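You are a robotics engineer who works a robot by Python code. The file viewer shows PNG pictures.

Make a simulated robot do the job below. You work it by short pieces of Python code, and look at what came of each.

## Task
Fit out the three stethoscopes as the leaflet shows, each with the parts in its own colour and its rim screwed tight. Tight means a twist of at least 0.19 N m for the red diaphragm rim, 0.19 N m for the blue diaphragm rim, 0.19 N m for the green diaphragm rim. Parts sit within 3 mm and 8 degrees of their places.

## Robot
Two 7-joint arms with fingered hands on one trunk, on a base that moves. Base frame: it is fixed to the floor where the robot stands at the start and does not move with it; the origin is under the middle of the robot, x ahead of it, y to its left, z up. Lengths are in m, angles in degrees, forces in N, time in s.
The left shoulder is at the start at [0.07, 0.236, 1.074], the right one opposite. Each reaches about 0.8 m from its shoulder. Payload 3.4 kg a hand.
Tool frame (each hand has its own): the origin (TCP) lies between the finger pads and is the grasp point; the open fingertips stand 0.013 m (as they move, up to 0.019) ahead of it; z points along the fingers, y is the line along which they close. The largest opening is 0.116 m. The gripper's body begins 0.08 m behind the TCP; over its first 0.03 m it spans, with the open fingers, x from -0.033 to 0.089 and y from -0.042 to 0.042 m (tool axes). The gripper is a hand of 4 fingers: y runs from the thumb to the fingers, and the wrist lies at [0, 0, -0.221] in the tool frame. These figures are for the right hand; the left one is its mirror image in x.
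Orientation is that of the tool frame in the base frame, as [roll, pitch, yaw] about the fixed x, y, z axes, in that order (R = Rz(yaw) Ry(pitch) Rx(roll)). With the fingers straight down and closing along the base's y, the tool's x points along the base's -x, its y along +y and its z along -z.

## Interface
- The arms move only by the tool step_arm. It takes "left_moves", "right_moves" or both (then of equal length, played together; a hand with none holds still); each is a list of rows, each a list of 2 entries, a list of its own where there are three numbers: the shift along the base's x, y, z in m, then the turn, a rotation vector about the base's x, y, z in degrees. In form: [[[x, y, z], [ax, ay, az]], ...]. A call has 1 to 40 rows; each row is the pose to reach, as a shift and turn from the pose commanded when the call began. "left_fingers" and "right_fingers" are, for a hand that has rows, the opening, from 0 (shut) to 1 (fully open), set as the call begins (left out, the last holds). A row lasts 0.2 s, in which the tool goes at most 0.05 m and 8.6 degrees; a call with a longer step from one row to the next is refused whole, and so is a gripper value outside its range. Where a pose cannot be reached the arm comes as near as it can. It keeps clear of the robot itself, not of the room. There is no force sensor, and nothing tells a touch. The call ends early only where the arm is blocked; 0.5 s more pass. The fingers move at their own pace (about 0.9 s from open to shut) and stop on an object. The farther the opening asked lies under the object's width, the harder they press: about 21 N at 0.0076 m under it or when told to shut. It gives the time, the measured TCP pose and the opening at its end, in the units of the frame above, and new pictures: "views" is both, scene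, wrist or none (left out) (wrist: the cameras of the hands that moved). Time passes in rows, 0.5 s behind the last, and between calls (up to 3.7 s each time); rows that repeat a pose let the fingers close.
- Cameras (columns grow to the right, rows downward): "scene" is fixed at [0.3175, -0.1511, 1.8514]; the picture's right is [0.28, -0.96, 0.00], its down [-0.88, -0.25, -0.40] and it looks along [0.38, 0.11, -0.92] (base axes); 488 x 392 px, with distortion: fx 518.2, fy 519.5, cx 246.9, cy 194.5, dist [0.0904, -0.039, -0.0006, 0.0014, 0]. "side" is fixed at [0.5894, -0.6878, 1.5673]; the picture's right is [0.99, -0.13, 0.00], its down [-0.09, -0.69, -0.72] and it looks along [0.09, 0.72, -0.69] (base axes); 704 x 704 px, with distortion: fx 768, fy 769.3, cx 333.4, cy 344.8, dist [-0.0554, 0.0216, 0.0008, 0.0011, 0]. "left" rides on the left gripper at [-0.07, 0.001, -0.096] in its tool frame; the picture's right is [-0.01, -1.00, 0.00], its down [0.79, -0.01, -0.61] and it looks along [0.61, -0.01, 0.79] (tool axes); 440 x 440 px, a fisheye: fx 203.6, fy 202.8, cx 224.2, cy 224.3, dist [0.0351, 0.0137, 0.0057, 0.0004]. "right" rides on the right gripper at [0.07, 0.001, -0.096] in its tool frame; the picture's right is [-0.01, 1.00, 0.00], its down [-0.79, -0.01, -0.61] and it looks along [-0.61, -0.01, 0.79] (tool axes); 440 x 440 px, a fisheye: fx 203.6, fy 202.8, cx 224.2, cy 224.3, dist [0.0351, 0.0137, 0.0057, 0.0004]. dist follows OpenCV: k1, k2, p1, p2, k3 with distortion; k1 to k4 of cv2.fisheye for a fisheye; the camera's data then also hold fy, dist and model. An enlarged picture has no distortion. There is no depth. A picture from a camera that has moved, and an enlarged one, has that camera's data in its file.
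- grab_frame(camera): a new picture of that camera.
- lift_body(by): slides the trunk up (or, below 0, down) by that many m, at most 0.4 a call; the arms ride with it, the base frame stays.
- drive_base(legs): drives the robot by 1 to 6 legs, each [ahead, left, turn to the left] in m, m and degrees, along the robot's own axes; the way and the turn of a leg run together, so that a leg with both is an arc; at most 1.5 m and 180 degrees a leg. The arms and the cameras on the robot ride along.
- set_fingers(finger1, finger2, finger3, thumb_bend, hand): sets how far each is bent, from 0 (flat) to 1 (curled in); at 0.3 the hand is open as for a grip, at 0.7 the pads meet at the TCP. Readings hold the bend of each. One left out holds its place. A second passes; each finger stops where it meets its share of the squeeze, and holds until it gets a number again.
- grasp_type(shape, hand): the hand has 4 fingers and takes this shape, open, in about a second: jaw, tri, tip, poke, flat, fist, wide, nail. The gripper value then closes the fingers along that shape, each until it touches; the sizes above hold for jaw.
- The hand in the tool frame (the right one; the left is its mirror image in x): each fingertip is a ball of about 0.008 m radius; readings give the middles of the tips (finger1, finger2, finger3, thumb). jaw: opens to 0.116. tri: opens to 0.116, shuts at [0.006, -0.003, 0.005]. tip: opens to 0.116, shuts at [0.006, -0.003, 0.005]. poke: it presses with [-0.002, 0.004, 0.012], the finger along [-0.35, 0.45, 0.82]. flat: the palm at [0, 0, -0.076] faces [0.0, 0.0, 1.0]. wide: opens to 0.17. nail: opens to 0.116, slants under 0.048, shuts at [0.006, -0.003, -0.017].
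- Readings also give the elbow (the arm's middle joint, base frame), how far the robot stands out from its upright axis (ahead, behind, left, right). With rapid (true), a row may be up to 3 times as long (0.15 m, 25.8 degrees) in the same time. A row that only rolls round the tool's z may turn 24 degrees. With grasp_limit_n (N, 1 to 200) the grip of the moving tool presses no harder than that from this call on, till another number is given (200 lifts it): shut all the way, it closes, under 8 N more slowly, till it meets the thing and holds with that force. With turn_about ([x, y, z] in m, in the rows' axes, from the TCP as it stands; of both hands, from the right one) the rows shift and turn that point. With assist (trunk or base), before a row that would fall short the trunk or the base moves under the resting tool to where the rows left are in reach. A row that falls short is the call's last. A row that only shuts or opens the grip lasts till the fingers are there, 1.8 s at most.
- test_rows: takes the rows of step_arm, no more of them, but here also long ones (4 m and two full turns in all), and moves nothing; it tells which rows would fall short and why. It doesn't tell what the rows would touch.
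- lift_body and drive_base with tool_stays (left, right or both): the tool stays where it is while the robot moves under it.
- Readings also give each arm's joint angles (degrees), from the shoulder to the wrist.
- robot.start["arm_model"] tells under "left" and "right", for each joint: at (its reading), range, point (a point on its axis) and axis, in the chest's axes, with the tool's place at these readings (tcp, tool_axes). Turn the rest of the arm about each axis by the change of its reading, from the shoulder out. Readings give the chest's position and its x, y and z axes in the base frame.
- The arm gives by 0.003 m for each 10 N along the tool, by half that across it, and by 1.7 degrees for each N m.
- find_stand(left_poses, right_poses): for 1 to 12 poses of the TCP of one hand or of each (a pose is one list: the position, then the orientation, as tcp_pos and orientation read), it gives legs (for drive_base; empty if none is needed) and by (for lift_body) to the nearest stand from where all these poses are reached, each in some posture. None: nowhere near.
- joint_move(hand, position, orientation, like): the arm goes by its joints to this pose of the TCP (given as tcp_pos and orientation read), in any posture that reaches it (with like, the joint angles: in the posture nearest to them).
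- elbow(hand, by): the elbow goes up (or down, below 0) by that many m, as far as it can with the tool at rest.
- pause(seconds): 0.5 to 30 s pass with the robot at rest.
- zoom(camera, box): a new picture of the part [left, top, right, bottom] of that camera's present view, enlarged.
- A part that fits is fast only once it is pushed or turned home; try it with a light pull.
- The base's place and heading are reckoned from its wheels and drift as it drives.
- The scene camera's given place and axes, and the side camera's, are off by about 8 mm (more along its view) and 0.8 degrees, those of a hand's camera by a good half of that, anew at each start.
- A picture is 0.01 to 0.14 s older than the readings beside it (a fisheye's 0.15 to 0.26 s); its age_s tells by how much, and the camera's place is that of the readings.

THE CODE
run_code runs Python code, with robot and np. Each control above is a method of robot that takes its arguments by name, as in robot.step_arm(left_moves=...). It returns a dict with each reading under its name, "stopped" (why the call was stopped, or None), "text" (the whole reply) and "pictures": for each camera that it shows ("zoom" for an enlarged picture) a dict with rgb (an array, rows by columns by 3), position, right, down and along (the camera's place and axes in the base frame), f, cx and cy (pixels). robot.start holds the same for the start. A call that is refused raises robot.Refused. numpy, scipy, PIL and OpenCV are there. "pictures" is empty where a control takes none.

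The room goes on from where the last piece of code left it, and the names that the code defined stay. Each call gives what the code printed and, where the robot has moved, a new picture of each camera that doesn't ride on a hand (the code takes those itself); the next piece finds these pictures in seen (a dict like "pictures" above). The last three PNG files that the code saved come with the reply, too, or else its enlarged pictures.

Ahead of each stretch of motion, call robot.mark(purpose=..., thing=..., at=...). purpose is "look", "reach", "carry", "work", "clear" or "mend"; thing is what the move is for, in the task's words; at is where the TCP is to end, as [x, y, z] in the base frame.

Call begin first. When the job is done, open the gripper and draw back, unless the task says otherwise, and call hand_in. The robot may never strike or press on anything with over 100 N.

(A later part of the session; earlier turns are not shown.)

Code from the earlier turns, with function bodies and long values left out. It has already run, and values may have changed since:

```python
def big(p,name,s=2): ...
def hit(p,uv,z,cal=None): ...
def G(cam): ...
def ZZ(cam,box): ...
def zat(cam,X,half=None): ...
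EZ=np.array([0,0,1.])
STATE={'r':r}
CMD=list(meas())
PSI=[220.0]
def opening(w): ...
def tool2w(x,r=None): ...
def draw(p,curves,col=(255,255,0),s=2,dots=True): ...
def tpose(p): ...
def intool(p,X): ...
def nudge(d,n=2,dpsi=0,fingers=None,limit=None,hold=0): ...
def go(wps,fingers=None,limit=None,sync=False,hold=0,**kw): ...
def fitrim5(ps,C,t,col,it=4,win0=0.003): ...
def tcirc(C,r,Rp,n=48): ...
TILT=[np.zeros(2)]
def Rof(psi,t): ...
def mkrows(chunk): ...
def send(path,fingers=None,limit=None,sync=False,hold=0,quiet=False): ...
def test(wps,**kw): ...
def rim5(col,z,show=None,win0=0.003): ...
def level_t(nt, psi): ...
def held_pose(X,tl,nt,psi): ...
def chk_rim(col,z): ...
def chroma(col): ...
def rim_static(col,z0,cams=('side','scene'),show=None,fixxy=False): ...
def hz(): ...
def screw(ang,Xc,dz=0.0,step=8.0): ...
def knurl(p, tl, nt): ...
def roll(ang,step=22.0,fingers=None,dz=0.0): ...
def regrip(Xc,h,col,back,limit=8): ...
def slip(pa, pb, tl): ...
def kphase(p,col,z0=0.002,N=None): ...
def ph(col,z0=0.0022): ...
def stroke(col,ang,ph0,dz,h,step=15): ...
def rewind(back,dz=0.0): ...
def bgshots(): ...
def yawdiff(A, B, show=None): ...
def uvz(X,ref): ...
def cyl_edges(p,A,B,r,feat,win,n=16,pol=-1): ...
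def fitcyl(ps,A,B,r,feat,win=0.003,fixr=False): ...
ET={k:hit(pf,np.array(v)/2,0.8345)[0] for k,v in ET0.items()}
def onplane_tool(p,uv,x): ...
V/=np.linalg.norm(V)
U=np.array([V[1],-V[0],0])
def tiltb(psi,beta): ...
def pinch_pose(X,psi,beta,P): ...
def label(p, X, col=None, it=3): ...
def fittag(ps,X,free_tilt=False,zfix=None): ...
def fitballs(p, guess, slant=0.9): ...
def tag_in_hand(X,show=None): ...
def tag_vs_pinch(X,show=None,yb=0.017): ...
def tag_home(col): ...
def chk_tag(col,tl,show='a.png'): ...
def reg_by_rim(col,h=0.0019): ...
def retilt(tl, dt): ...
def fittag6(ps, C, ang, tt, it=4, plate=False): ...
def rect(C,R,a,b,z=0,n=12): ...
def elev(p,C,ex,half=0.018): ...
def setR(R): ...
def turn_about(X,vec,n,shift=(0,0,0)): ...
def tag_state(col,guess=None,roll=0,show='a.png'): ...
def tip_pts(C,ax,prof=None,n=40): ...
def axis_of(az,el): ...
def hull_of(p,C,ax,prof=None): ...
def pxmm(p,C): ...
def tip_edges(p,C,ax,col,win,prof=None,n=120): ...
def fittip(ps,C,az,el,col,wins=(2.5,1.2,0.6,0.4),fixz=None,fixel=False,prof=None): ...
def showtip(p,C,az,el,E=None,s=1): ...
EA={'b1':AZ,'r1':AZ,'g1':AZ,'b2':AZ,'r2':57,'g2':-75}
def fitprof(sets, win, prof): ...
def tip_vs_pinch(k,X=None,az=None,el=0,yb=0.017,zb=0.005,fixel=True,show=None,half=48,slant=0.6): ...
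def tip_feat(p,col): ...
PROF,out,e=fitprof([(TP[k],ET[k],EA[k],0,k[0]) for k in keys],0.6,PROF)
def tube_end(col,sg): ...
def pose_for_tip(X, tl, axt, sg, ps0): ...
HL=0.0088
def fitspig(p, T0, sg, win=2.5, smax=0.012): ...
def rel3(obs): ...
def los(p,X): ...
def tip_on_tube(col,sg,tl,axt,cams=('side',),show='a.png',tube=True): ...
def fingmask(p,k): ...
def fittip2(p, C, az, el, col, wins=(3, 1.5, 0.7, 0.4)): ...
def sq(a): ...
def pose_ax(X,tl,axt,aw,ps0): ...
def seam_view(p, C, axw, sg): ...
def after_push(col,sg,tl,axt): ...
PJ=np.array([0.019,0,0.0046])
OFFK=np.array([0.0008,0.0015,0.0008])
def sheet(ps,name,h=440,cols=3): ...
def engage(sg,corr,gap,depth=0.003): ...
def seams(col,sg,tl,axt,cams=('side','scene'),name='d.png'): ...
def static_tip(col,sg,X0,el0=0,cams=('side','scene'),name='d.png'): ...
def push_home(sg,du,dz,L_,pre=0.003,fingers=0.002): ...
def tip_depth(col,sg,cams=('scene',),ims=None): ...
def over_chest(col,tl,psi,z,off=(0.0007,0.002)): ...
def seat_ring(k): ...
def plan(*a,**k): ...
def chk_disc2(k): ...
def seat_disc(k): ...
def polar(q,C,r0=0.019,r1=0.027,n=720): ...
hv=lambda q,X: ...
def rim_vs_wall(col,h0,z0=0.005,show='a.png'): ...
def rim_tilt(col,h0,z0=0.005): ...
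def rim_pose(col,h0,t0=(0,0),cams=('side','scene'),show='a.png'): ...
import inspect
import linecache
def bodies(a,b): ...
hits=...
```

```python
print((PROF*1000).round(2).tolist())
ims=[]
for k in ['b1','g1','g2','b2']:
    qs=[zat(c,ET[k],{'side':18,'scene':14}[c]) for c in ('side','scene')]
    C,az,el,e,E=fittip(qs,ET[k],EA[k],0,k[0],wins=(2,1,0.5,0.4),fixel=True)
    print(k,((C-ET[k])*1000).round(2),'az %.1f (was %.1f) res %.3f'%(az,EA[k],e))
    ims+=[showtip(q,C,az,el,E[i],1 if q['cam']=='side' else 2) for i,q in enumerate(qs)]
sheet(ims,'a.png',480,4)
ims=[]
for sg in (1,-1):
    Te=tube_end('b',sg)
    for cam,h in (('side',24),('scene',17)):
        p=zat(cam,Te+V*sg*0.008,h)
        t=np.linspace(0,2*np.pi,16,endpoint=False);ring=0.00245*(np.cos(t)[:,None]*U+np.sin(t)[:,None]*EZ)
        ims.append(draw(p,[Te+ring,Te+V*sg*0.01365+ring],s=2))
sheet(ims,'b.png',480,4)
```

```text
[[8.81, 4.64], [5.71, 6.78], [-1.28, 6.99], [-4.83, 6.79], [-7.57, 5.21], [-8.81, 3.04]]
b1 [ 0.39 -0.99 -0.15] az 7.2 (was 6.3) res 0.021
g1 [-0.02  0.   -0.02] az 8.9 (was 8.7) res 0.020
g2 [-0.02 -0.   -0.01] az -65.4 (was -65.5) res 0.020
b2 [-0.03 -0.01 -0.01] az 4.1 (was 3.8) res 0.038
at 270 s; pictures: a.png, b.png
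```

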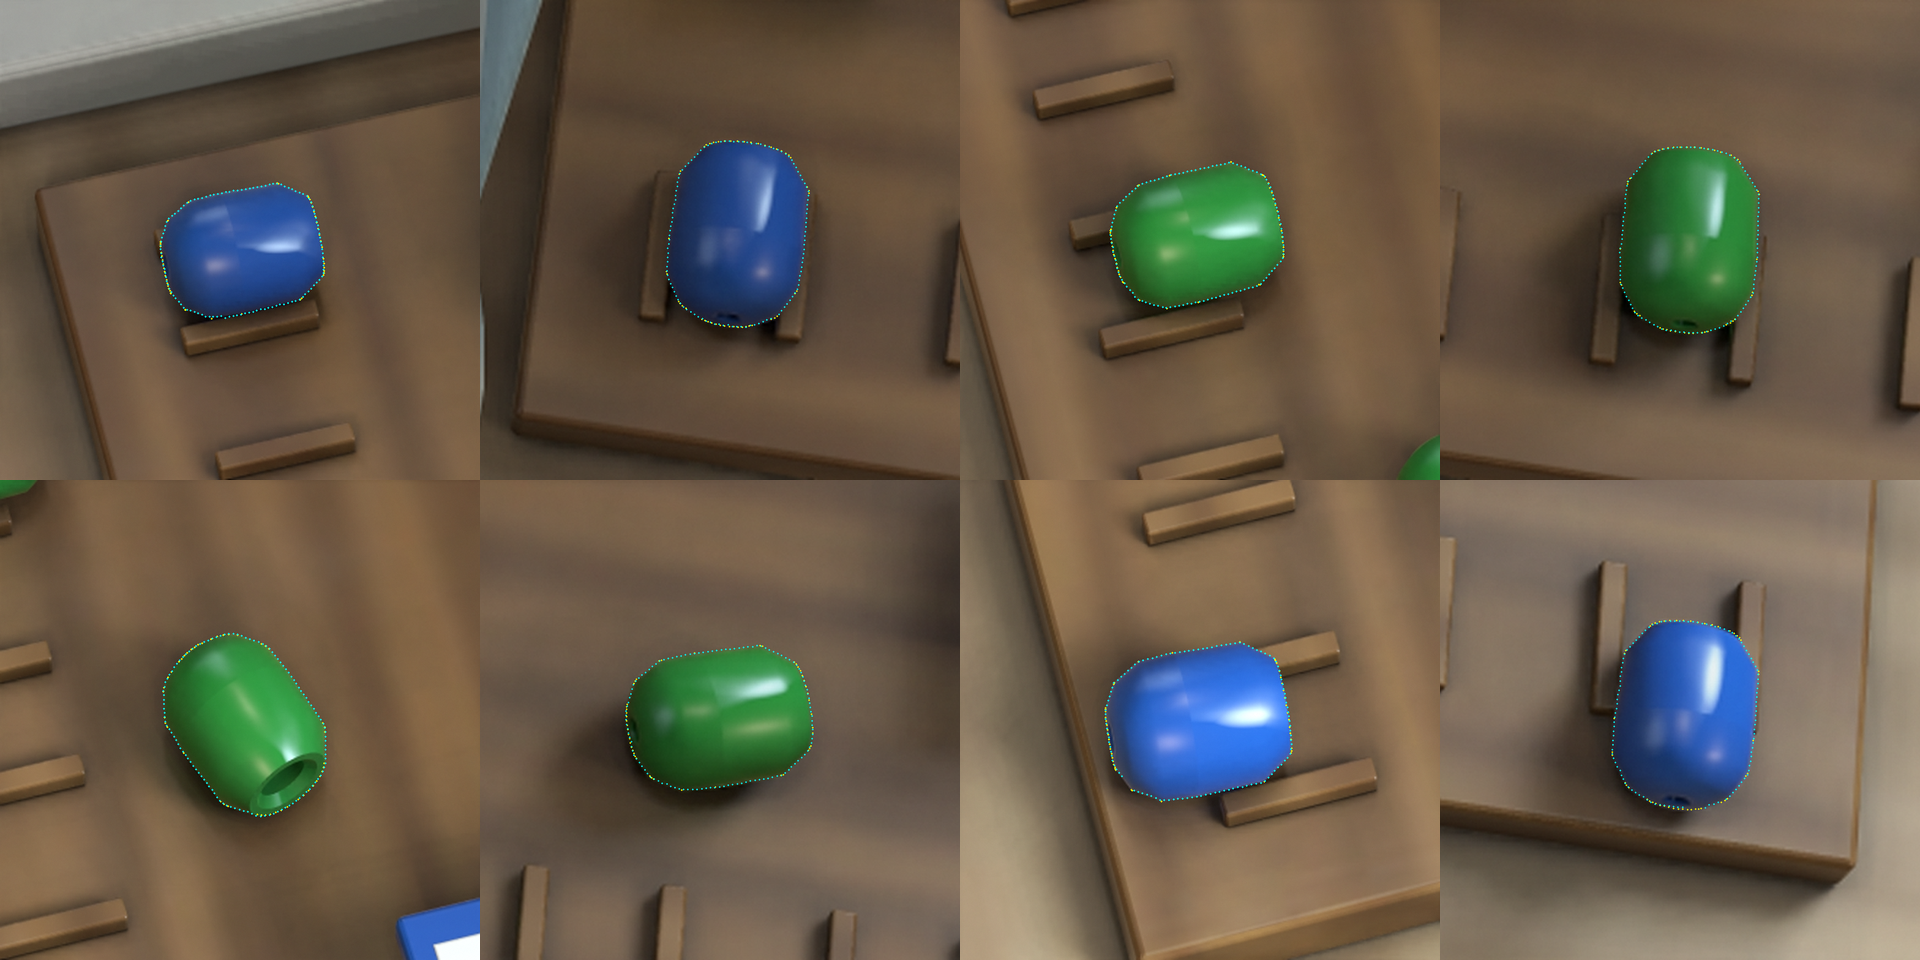

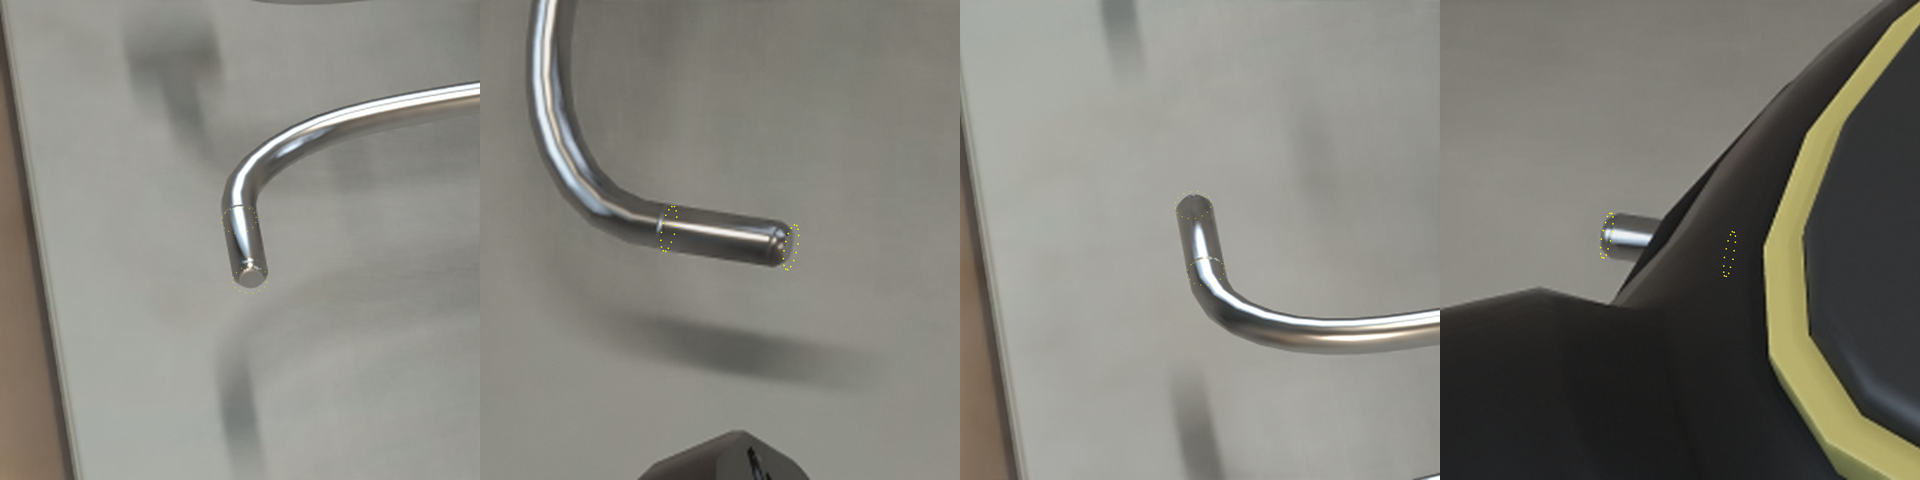

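```python
ET['b1']=ET['b1']+np.array([0.39,-0.99,-0.05])/1000;EA['b1']=7.2;EA['b2']=4.0
k='b1';ax2=axis_of(EA[k],0);latv=np.cross(EZ,ax2)
wh=pinch_pose(ET[k]-ax2*0.0025+OFFK+EZ*0.014,EA[k]+360,0,PJ);print(wh)
p0=CMD[0].copy()
full=plan([(p0+EZ*0.045,PSI[0]+2),(wh[0]+[0.012,0.035,0.065],wh[1]-5),wh],p0,PSI[0],vend=0.008)
print(len(full),[np.round(f[0],3).tolist() for f in full])
print(robot.test_rows(right_moves=mkrows(full))['text'].split('\n')[0])
```

```text
(array([ 0.598 , -0.1609,  0.8544]), 367.2, array([ 0., -0.]))
15 [[0.763, 0.153, 0.889], [0.76, 0.146, 0.916], [0.741, 0.113, 0.919], [0.722, 0.079, 0.919], [0.704, 0.045, 0.919], [0.685, 0.01, 0.919], [0.666, -0.024, 0.919], [0.647, -0.058, 0.919], [0.629, -0.092, 0.919], [0.612, -0.123, 0.915], [0.605, -0.14, 0.893], [0.602, -0.151, 0.874], [0.599, -0.157, 0.861], [0.598, -0.161, 0.855], [0.598, -0.161, 0.854]]
every row is in reach
at 270 s; pictures: scene, side
```

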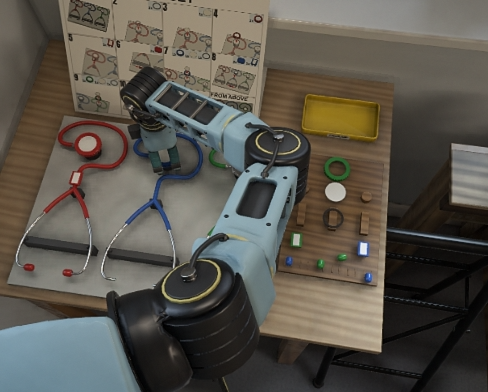

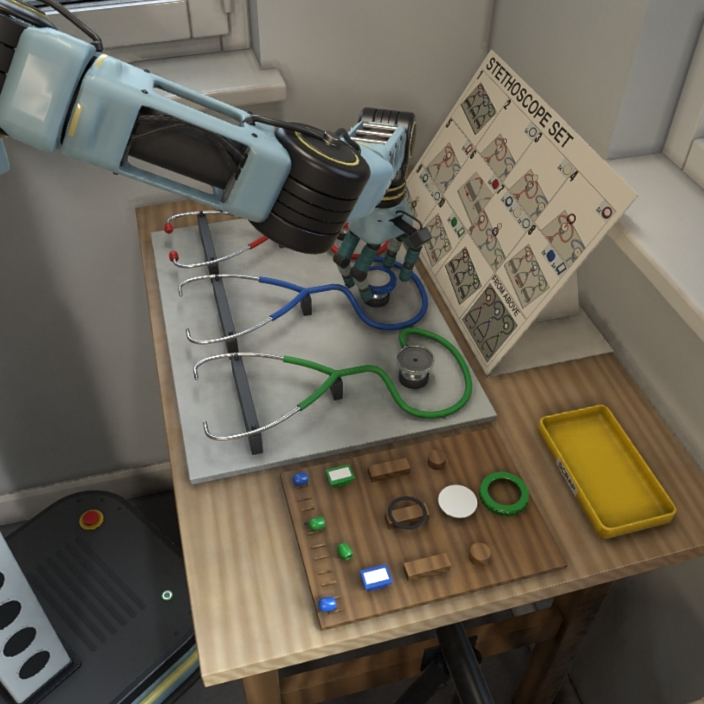

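```python
ps=G('side')
print(hit(ps,np.array([[251,430],[262,428]]),0.865),hit(ps,np.array([[251,454],[263,451]]),0.83))
big(ZZ('side',[170,380,370,580]),'a.png',1)
```

```text
[[ 0.5669 -0.1035  0.865 ]
 [ 0.58   -0.1021  0.865 ]] [[ 0.5638 -0.1115  0.83  ]
 [ 0.5785 -0.1088  0.83  ]]
at 270 s; pictures: a.png
```

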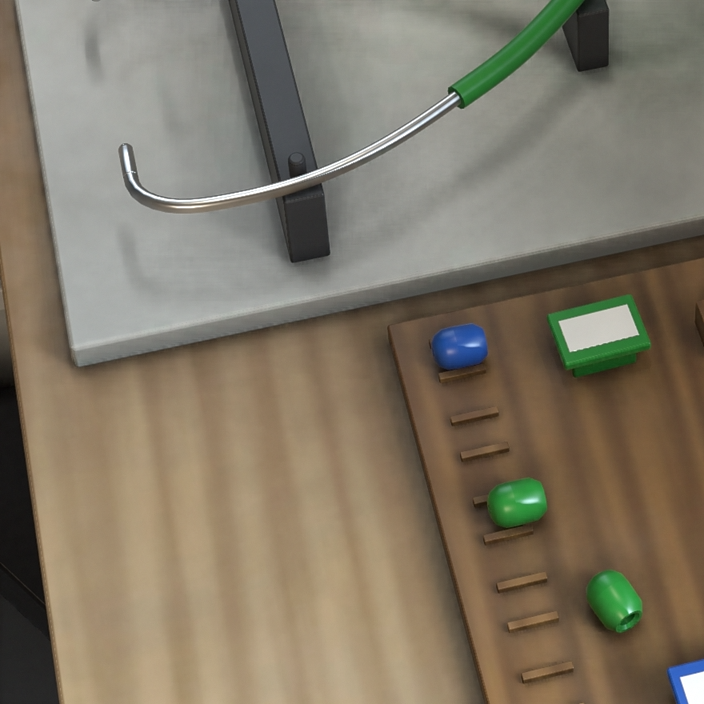

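```python
full=plan([(p0+EZ*0.045,PSI[0]+2),(wh[0]+[0.008,0.008,0.065],wh[1]-3),wh],p0,PSI[0],vend=0.008)
send(full[:2],quiet=True)
robot.mark(purpose="reach",thing="blue ear tip",at=[float(v) for v in wh[0]-EZ*0.012])
send(full[2:],fingers=opening(0.018),limit=5)
d,C,az,el,p=tip_vs_pinch(k,yb=0.017,half=60);print('along %.2f lateral %.2f'%(d@ax2*1000,d@latv*1000),np.array(STATE['r']['right_fingertips'])*1000)
sheet([showtip(p,C,az,el,None,2),zat('side',ET[k]+EZ*0.01,45)],'a.png',880,2)
```

```text
t 273.9 tcp [ 0.5961 -0.1626  0.8531] err mm [-1.9 -1.7 -1.3] rot [-0.22  0.17 -0.1 ] w 0.0176 q [  30.  101.  -95.  123. -130.   33.  -13.] elb [ 0.56 -0.31  1.34]
balls [[19.0, 16.4, 4.2], [19.0, -16.9, 5.1]] tip [ 0.6185 -0.1597  0.8342] az 7.6 el -0.0 | tip-pinch world [  3.22   1.71 -14.03] tool [ 3.42 -1.33 14.02] axis(tool) [-0.3 -0.1] res 0.049
along 3.41 lateral 1.30 [[ 19.3  17.1   4.3]
 [-19.   17.    4.4]
 [-19.4 -16.4   5.3]
 [ 19.5 -17.1   4.6]]
at 274 s; pictures: scene, side, a.png
```

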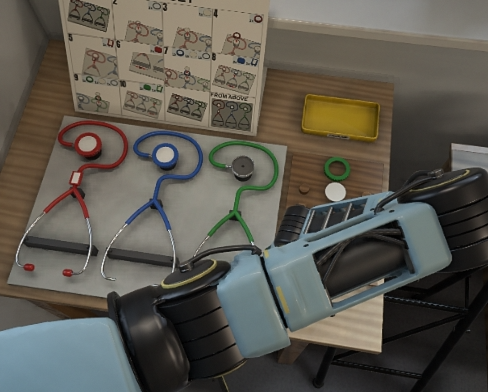

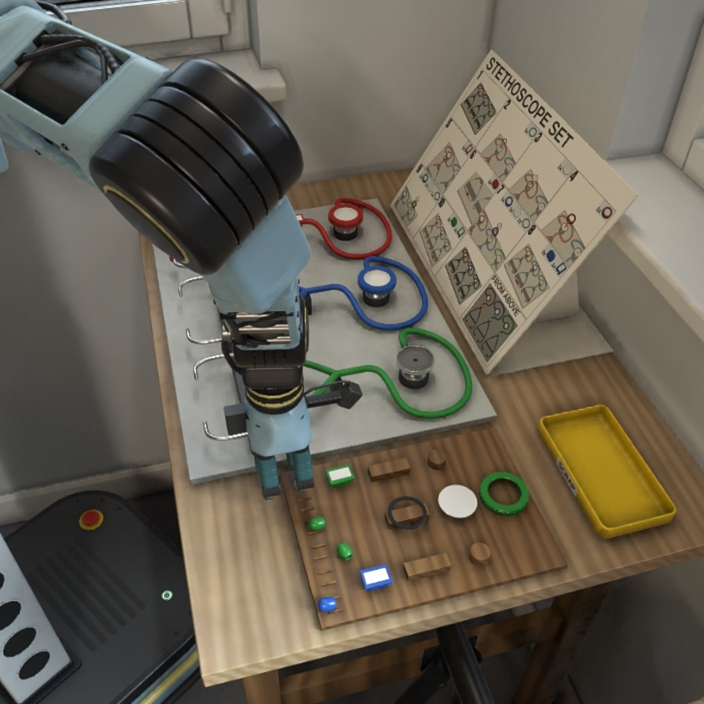

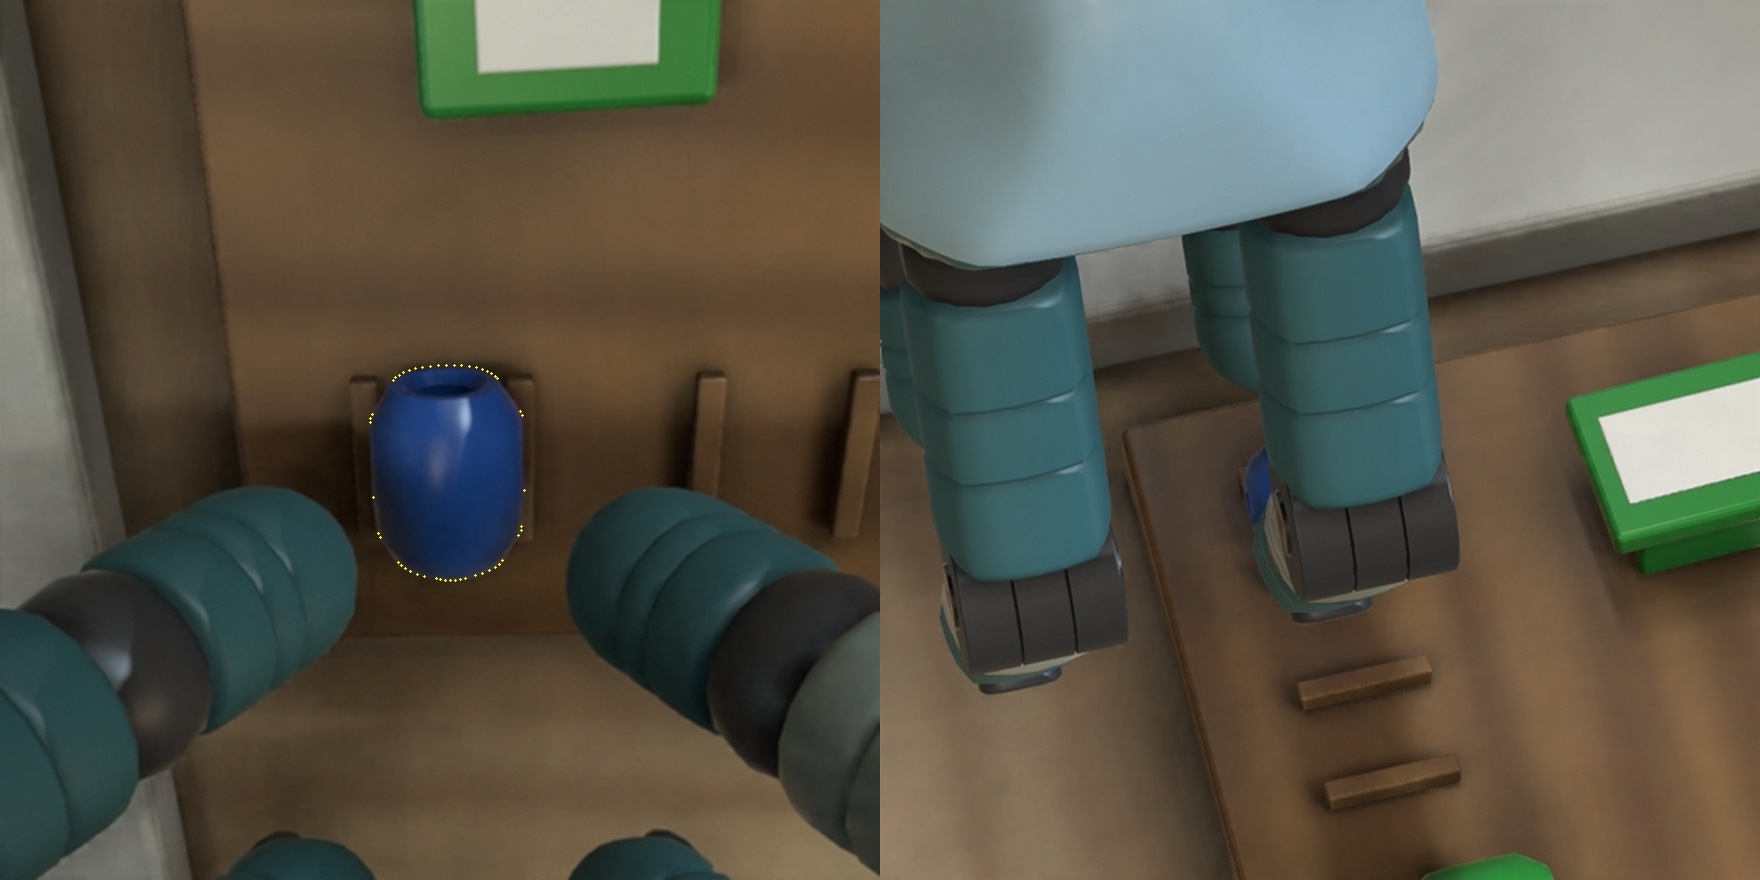

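```python
def descend_tip(d,ax2,latv,along=0.0025,dz=0.0017,kl=0.9):
    p0=CMD[0].copy();h=latv*(d@latv)*kl+ax2*((d@ax2)-along)*0.9;z=d[2]+dz
    return send([(p0+h*0.8+EZ*z*0.4,PSI[0]),(p0+h+EZ*z*0.8,PSI[0]),(p0+h+EZ*z*0.97,PSI[0]),(p0+h+EZ*z,PSI[0])])
descend_tip(d,ax2,latv)
d,C,az,el,p=tip_vs_pinch(k,yb=0.017,half=60);print('along %.2f lateral %.2f'%(d@ax2*1000,d@latv*1000),np.array(STATE['r']['right_fingertips'])*1000)
sheet([showtip(p,C,az,el,None,2),zat('side',ET[k]+EZ*0.005,35)],'a.png',880,2)
```

```text
t 274.9 tcp [ 0.5974 -0.1618  0.8415] err mm [-1.3 -2.1 -0.6] rot [-0.12  0.19  0.  ] w 0.0175 q [  29.   98.  -96.  121. -132.   33.  -12.] elb [ 0.56 -0.3   1.33]
balls [[19.0, 16.3, 4.3], [19.0, -16.9, 5.1]] tip [ 0.6195 -0.1594  0.8339] az 6.9 el -0.0 | tip-pinch world [ 2.44 -0.61 -3.03] tool [2.35 0.9  3.04] axis(tool) [0.2 0. ] res 0.039
along 2.35 lateral -0.91 [[ 19.3  17.1   4.3]
 [-19.   17.    4.4]
 [-19.4 -16.4   5.3]
 [ 19.5 -17.1   4.6]]
at 275 s; pictures: scene, side, a.png
```

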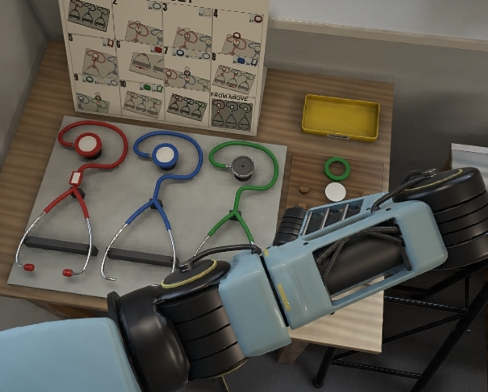

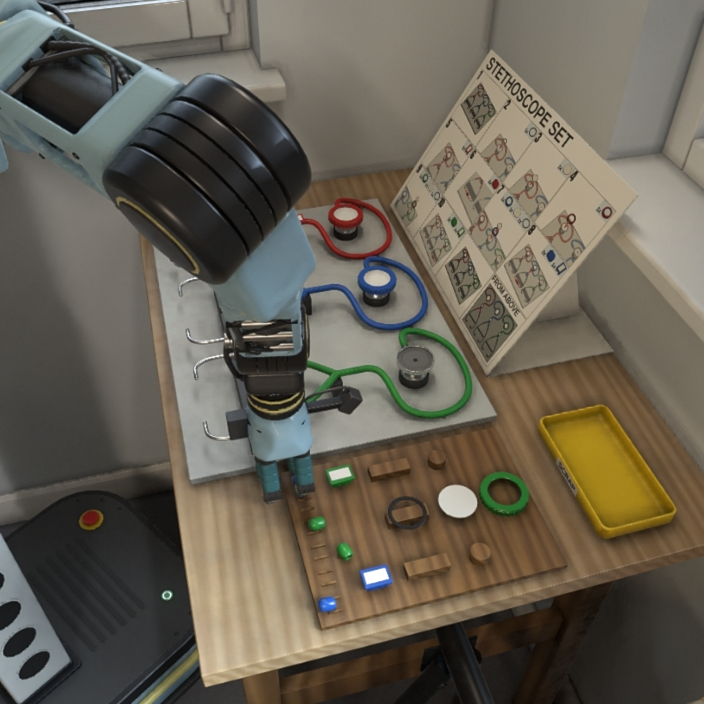

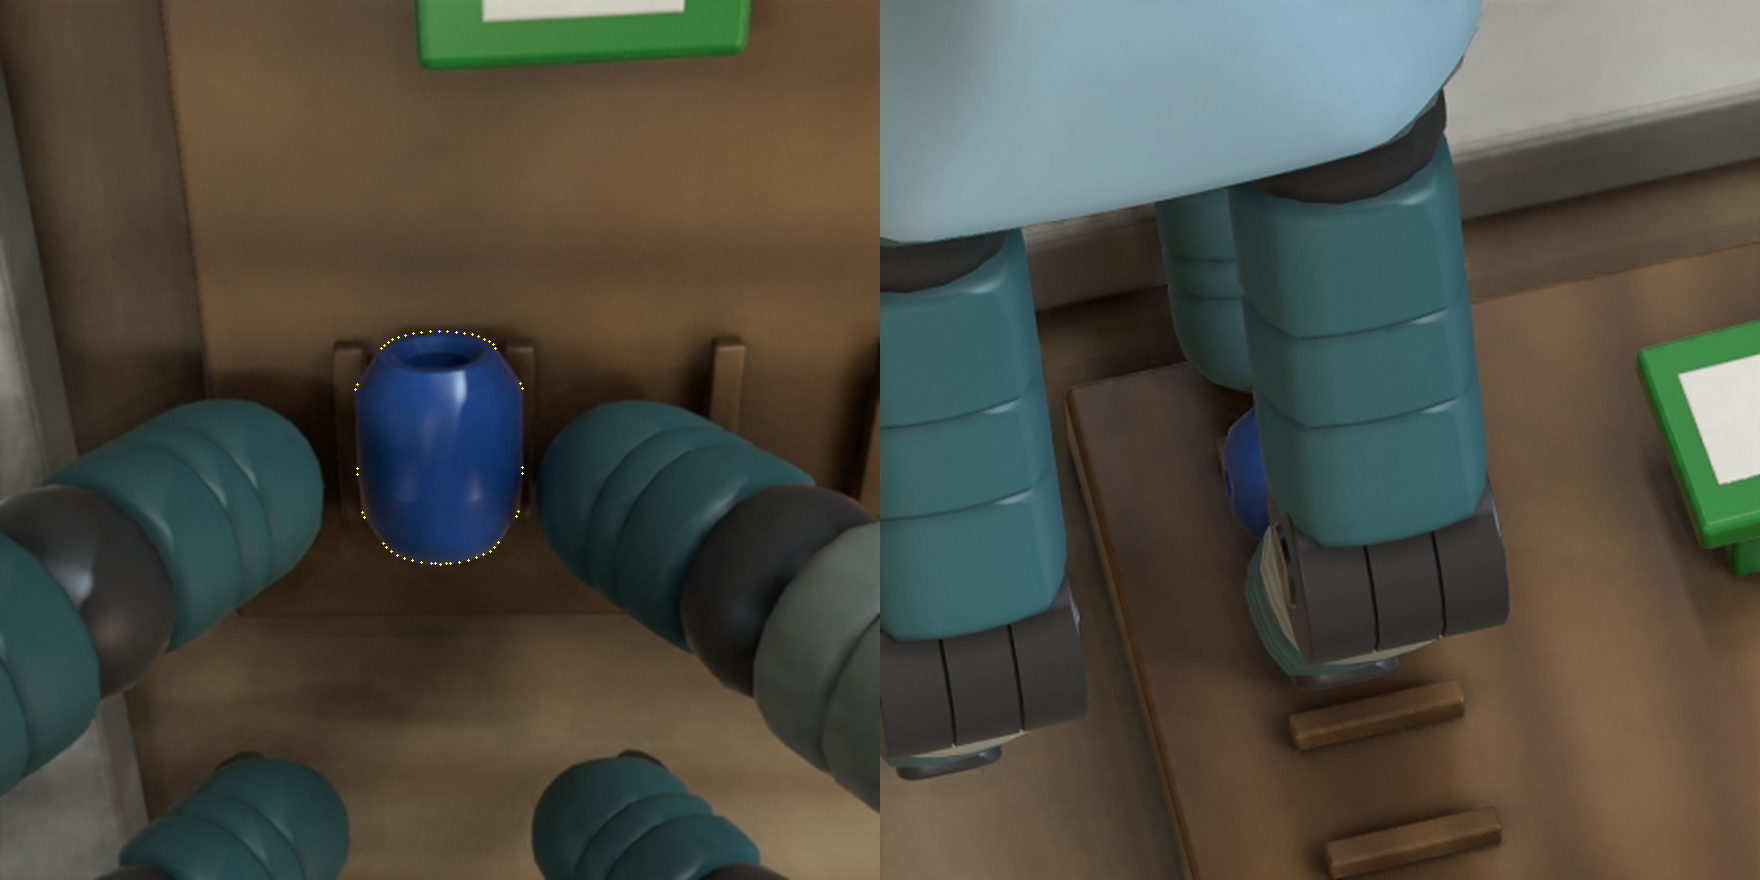

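```python
nudge(-EZ*0.0009-latv*0.0005,1,fingers=opening(0.009),limit=5,hold=1)
robot.mark(purpose="carry",thing="blue ear tip",at=[float(v) for v in pinch_pose(tube_end('b',1)-V*0.013,457.3,0,PJ)[0]])
nudge(EZ*0.010,2,limit=1.5)
d,C,az,el,p=tip_vs_pinch(k,X=tool2w([0.0213,0,0.0072])[0],yb=0.014,half=50,fixel=False,show='a.png');print(intool(p,C)*1000,np.array(STATE['r']['right_fingertips'])*1000)
```

```text
t 275.5 tcp [ 0.5968 -0.1605  0.8415] err mm [-1.9 -0.3  0.3] rot [-0.11  0.09  0.  ] w 0.0138 q [  29.   98.  -96.  121. -132.   33.  -12.] elb [ 0.56 -0.31  1.33]
t 276.5 tcp [ 0.5961 -0.1621  0.8506] err mm [-2.6 -1.9 -0.6] rot [-0.22  0.17 -0.1 ] w 0.0124 q [  29.  100.  -95.  123. -131.   33.  -12.] elb [ 0.56 -0.31  1.33]
balls [[19.0, 13.0, 3.5], [19.0, -13.8, 4.4]] tip [ 0.6188 -0.1601  0.8442] az 4.9 el -35.1 | tip-pinch world [ 2.57  0.25 -2.32] tool [2.59 0.07 2.31] axis(tool) [ 1.9 32.9] res 0.062
[21.5872 -0.3323  6.2839] [[ 17.9  13.    4.1]
 [-19.7  11.1   3.4]
 [-18.7 -10.5   4. ]
 [ 18.5 -13.9   4.2]]
at 277 s; pictures: scene, side, a.png
```

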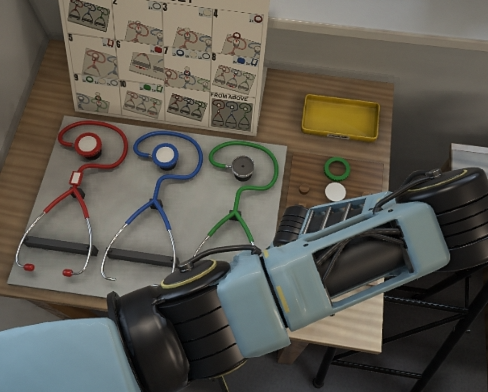

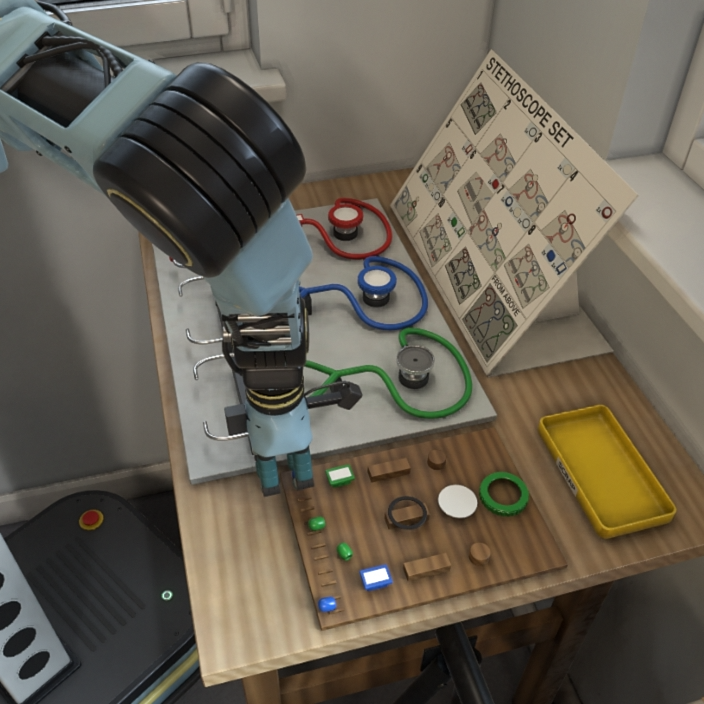

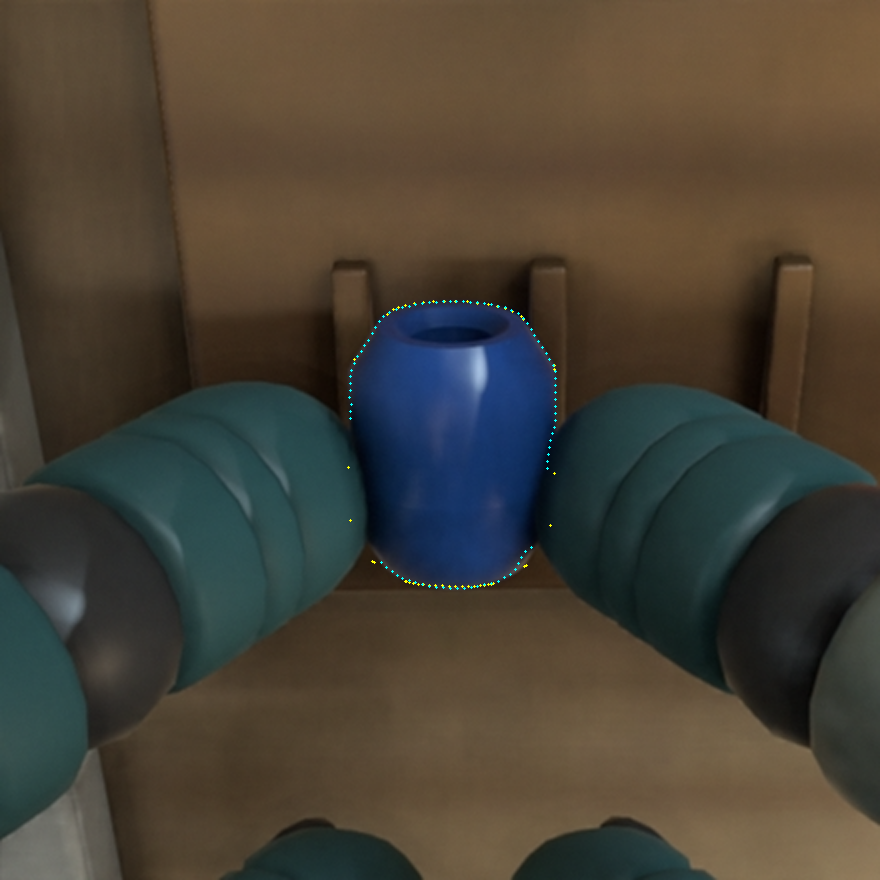

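```python
p=zat('right',tool2w([0.0215,0,0.006])[0],26)
ims=[]
def ring3d(C,ax,r,n=48):
    e1=np.cross(ax,EZ);e1/=np.linalg.norm(e1);e2=np.cross(ax,e1);t=np.linspace(0,2*np.pi,n,endpoint=False);return C+r*(np.cos(t)[:,None]*e1+np.sin(t)[:,None]*e2)
for el0 in (4,0,-5,-10):
    C_,az_,el_,e,E=fittip([p],tool2w([0.0215,0,0.006])[0],6,el0,'b',wins=(1.5,0.8,0.4),fixel=True);ax=axis_of(az_,el_)
    print(el0,(intool(p,C_)*1000).round(2),round(az_,1),round(e,3))
    ims.append(draw(p,[ring3d(C_+ax*HL,ax,0.00464),ring3d(C_+ax*HL,ax,0.0037)],s=1))
sheet(ims,'a.png',800,2)
```

```text
4 [21.38 -0.27  6.53] 6.2 0.037
0 [21.36 -0.24  6.59] 6.6 0.036
-5 [21.38 -0.23  6.66] 6.8 0.016
-10 [21.47 -0.24  6.64] 6.8 0.057
at 277 s; pictures: a.png
```

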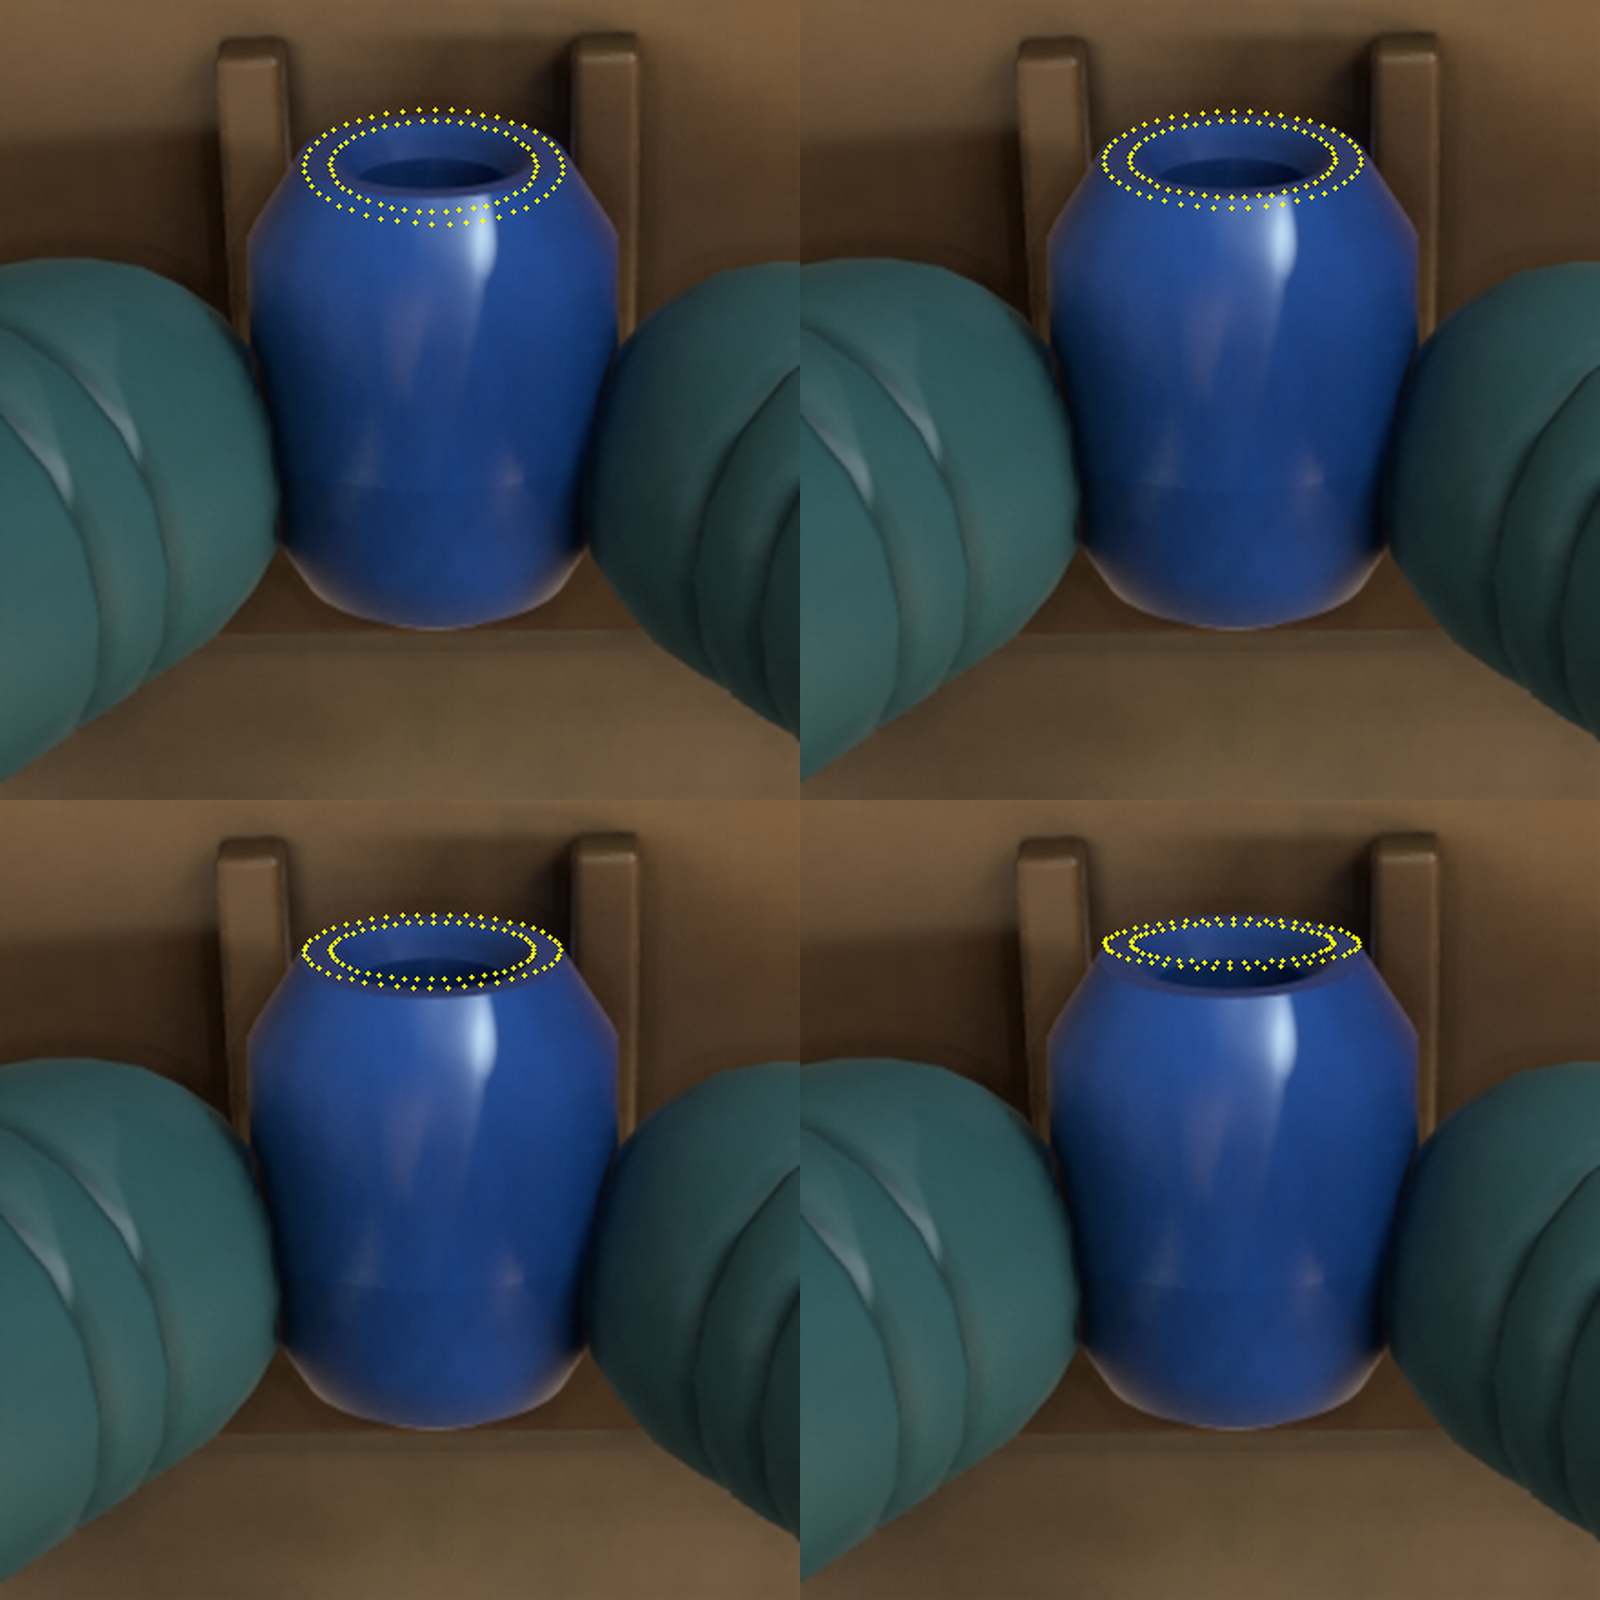

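```python
tl=np.array([0.02137,-0.00024,0.00663]);axt=axis_of(6.7,-3)@tpose(p)[1];sg=1;Te=tube_end('b',sg)
OFFT2=np.array([0.0014,0.0010,0.0018])
wp=pose_ax(Te-sg*V*(HL+0.004)+OFFT2,tl,axt,sg*V,457);print(wp)
wps=[(CMD[0]+[0,0,0.068],PSI[0]+3,TILT[0]),(wp[0]+[0,-0.005,0.044],wp[1],wp[2]),wp]
robot.mark(purpose="carry",thing="blue ear tip",at=[float(v) for v in wp[0]])
if test(wps,vend=0.008):
    go(wps,vend=0.008)
    x,tl,axt,C,p=tip_on_tube('b',1,tl,axt,cams=('side','scene'),show='d.png')
    print(np.array(STATE['r']['right_fingertips'])*1000)
```

```text
(array([0.4885, 0.1183, 0.8753]), np.float64(457.8829788835481), array([2.9107, 0.403 ]))
18 every row is in reach
t 280.8 tcp [0.4873 0.1163 0.8728] err mm [-1.2 -2.  -2.5] rot [-0.12 -0.12 -0.29] w 0.0122 q [  37.   51.  -86.  126. -140.   78.  -69.] elb [ 0.61 -0.17  1.17]
tip in tool [21.21 -0.08  8.15] axis(tool) [-0.   4.6] world yaw 0.3 el -1.7 res 0.021 | tip-tube end (nominal) [  0.57 -14.47  -1.79]
   right tube [ 0.28  0.89 -0.24] score 0.90 tube-socket [-0.25  6.57  1.81]
   side tip-tube end (nominal) [  0.61 -14.14  -1.39] res 0.039 n 74
   side tube [0.11 0.29 0.35] score 0.97 tube-socket [-0.45  5.63  2.  ]
   scene tip-tube end (nominal) [  1.52 -15.45  -1.85] res 0.128 n 65
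   scene tube [ 1.34 -0.91  0.02] score 0.39 tube-socket [-0.14  5.74  2.13]
tube - socket (u,v,z) [-0.23  6.24  1.37] [0.21, 0.25, 0.37]
[[ 18.8  12.9   4.9]
 [-19.7  11.1   3.4]
 [-18.6 -11.5   3.3]
 [ 18.5 -13.9   4.2]]
at 281 s; pictures: scene, side, d.png
```

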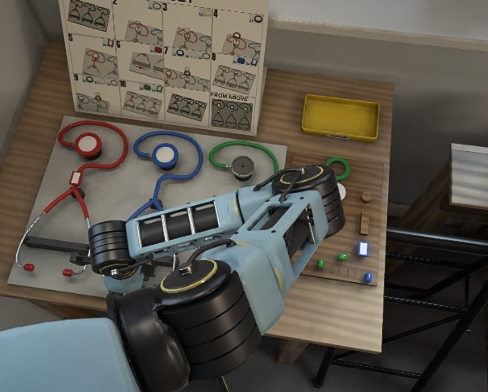

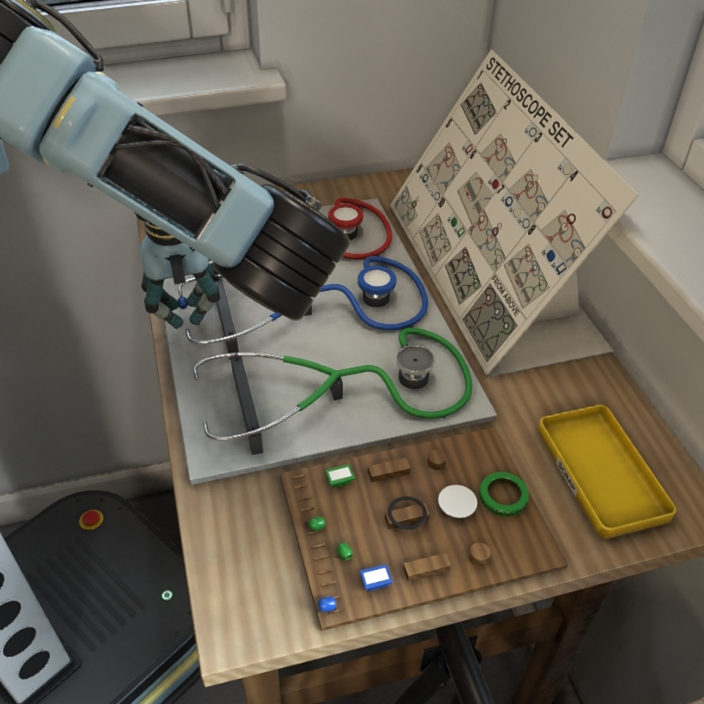

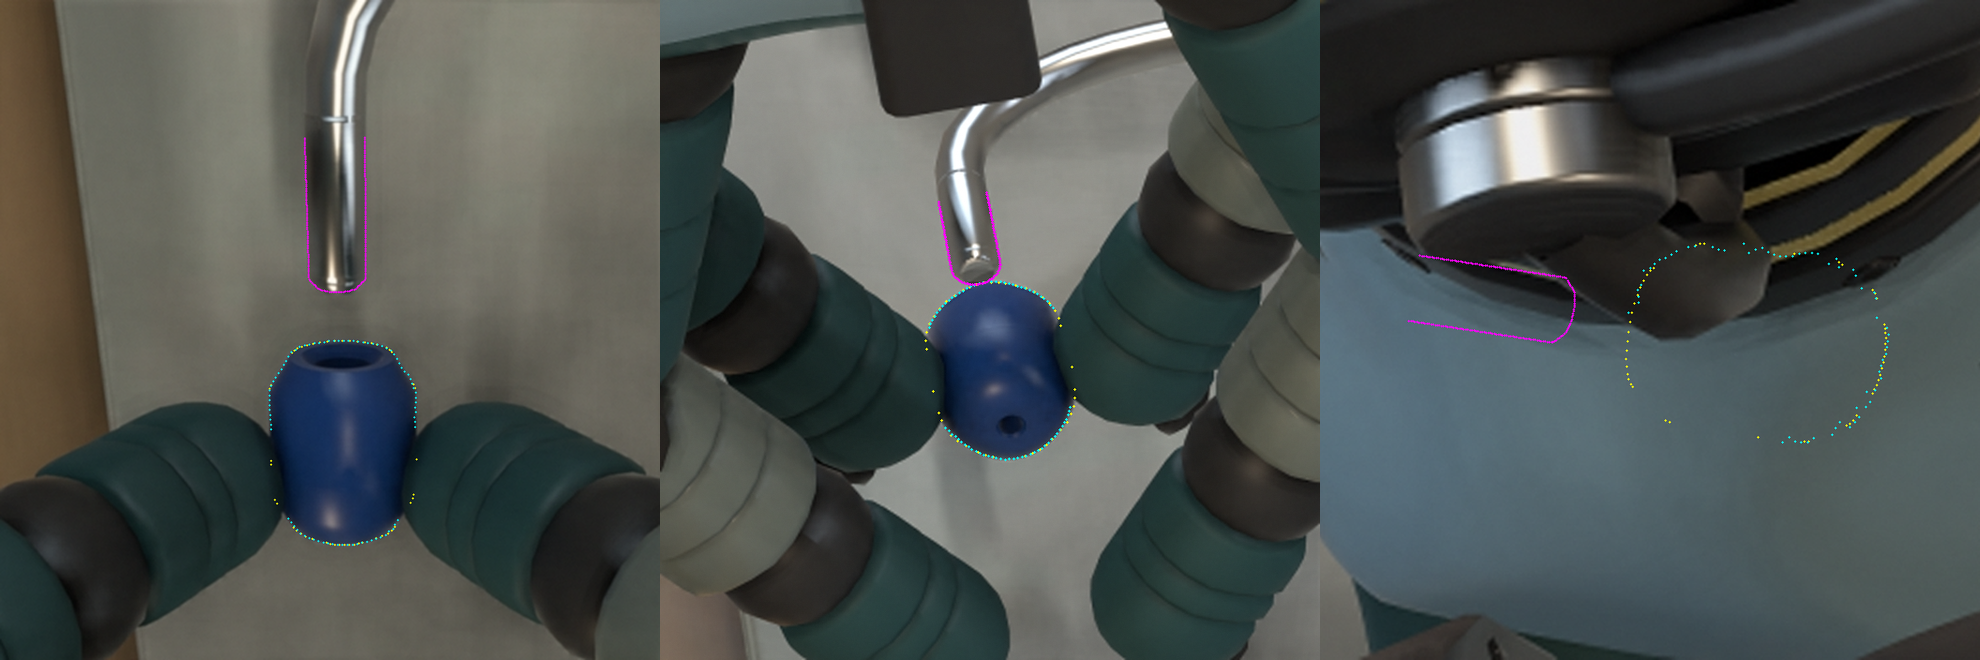

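```python
robot.mark(purpose="work",thing="blue ear tip",at=[float(v) for v in CMD[0]+V*0.012])
engage(1,-U*0.0003+EZ*0.0016,0.0063,0.0016)
tl,axt,C,p=seams('b',1,tl,axt,cams=('side',))
print(np.array(STATE['r']['right_fingertips'])*1000)
```

```text
t 282.1 tcp [0.4862 0.1232 0.8759] err mm [-1.  -2.8 -1. ] rot [-0.12 -0.12 -0.29] w 0.0123 q [  38.   50.  -86.  126. -139.   79.  -69.] elb [ 0.61 -0.16  1.16]
tip in tool [20.16 -0.34  8.01] axis(tool) [-1.7  4.6] world yaw 2.0 el -1.7 res 0.046 | tip-tube end (nominal) [ 0.66 -6.88  0.79]
   side [ 0.67 -6.84  0.83] res 0.108 n 73
right seen along = along -0.22*dz ; seen u = u -0.03*dz
side seen along = along +1.21*dz ; seen u = u +0.01*dz
[[ 19.   12.8   4.3]
 [-19.7  11.1   3.4]
 [-18.6 -11.5   3.3]
 [ 18.5 -13.9   4.2]]
at 282 s; pictures: scene, side, d.png
```

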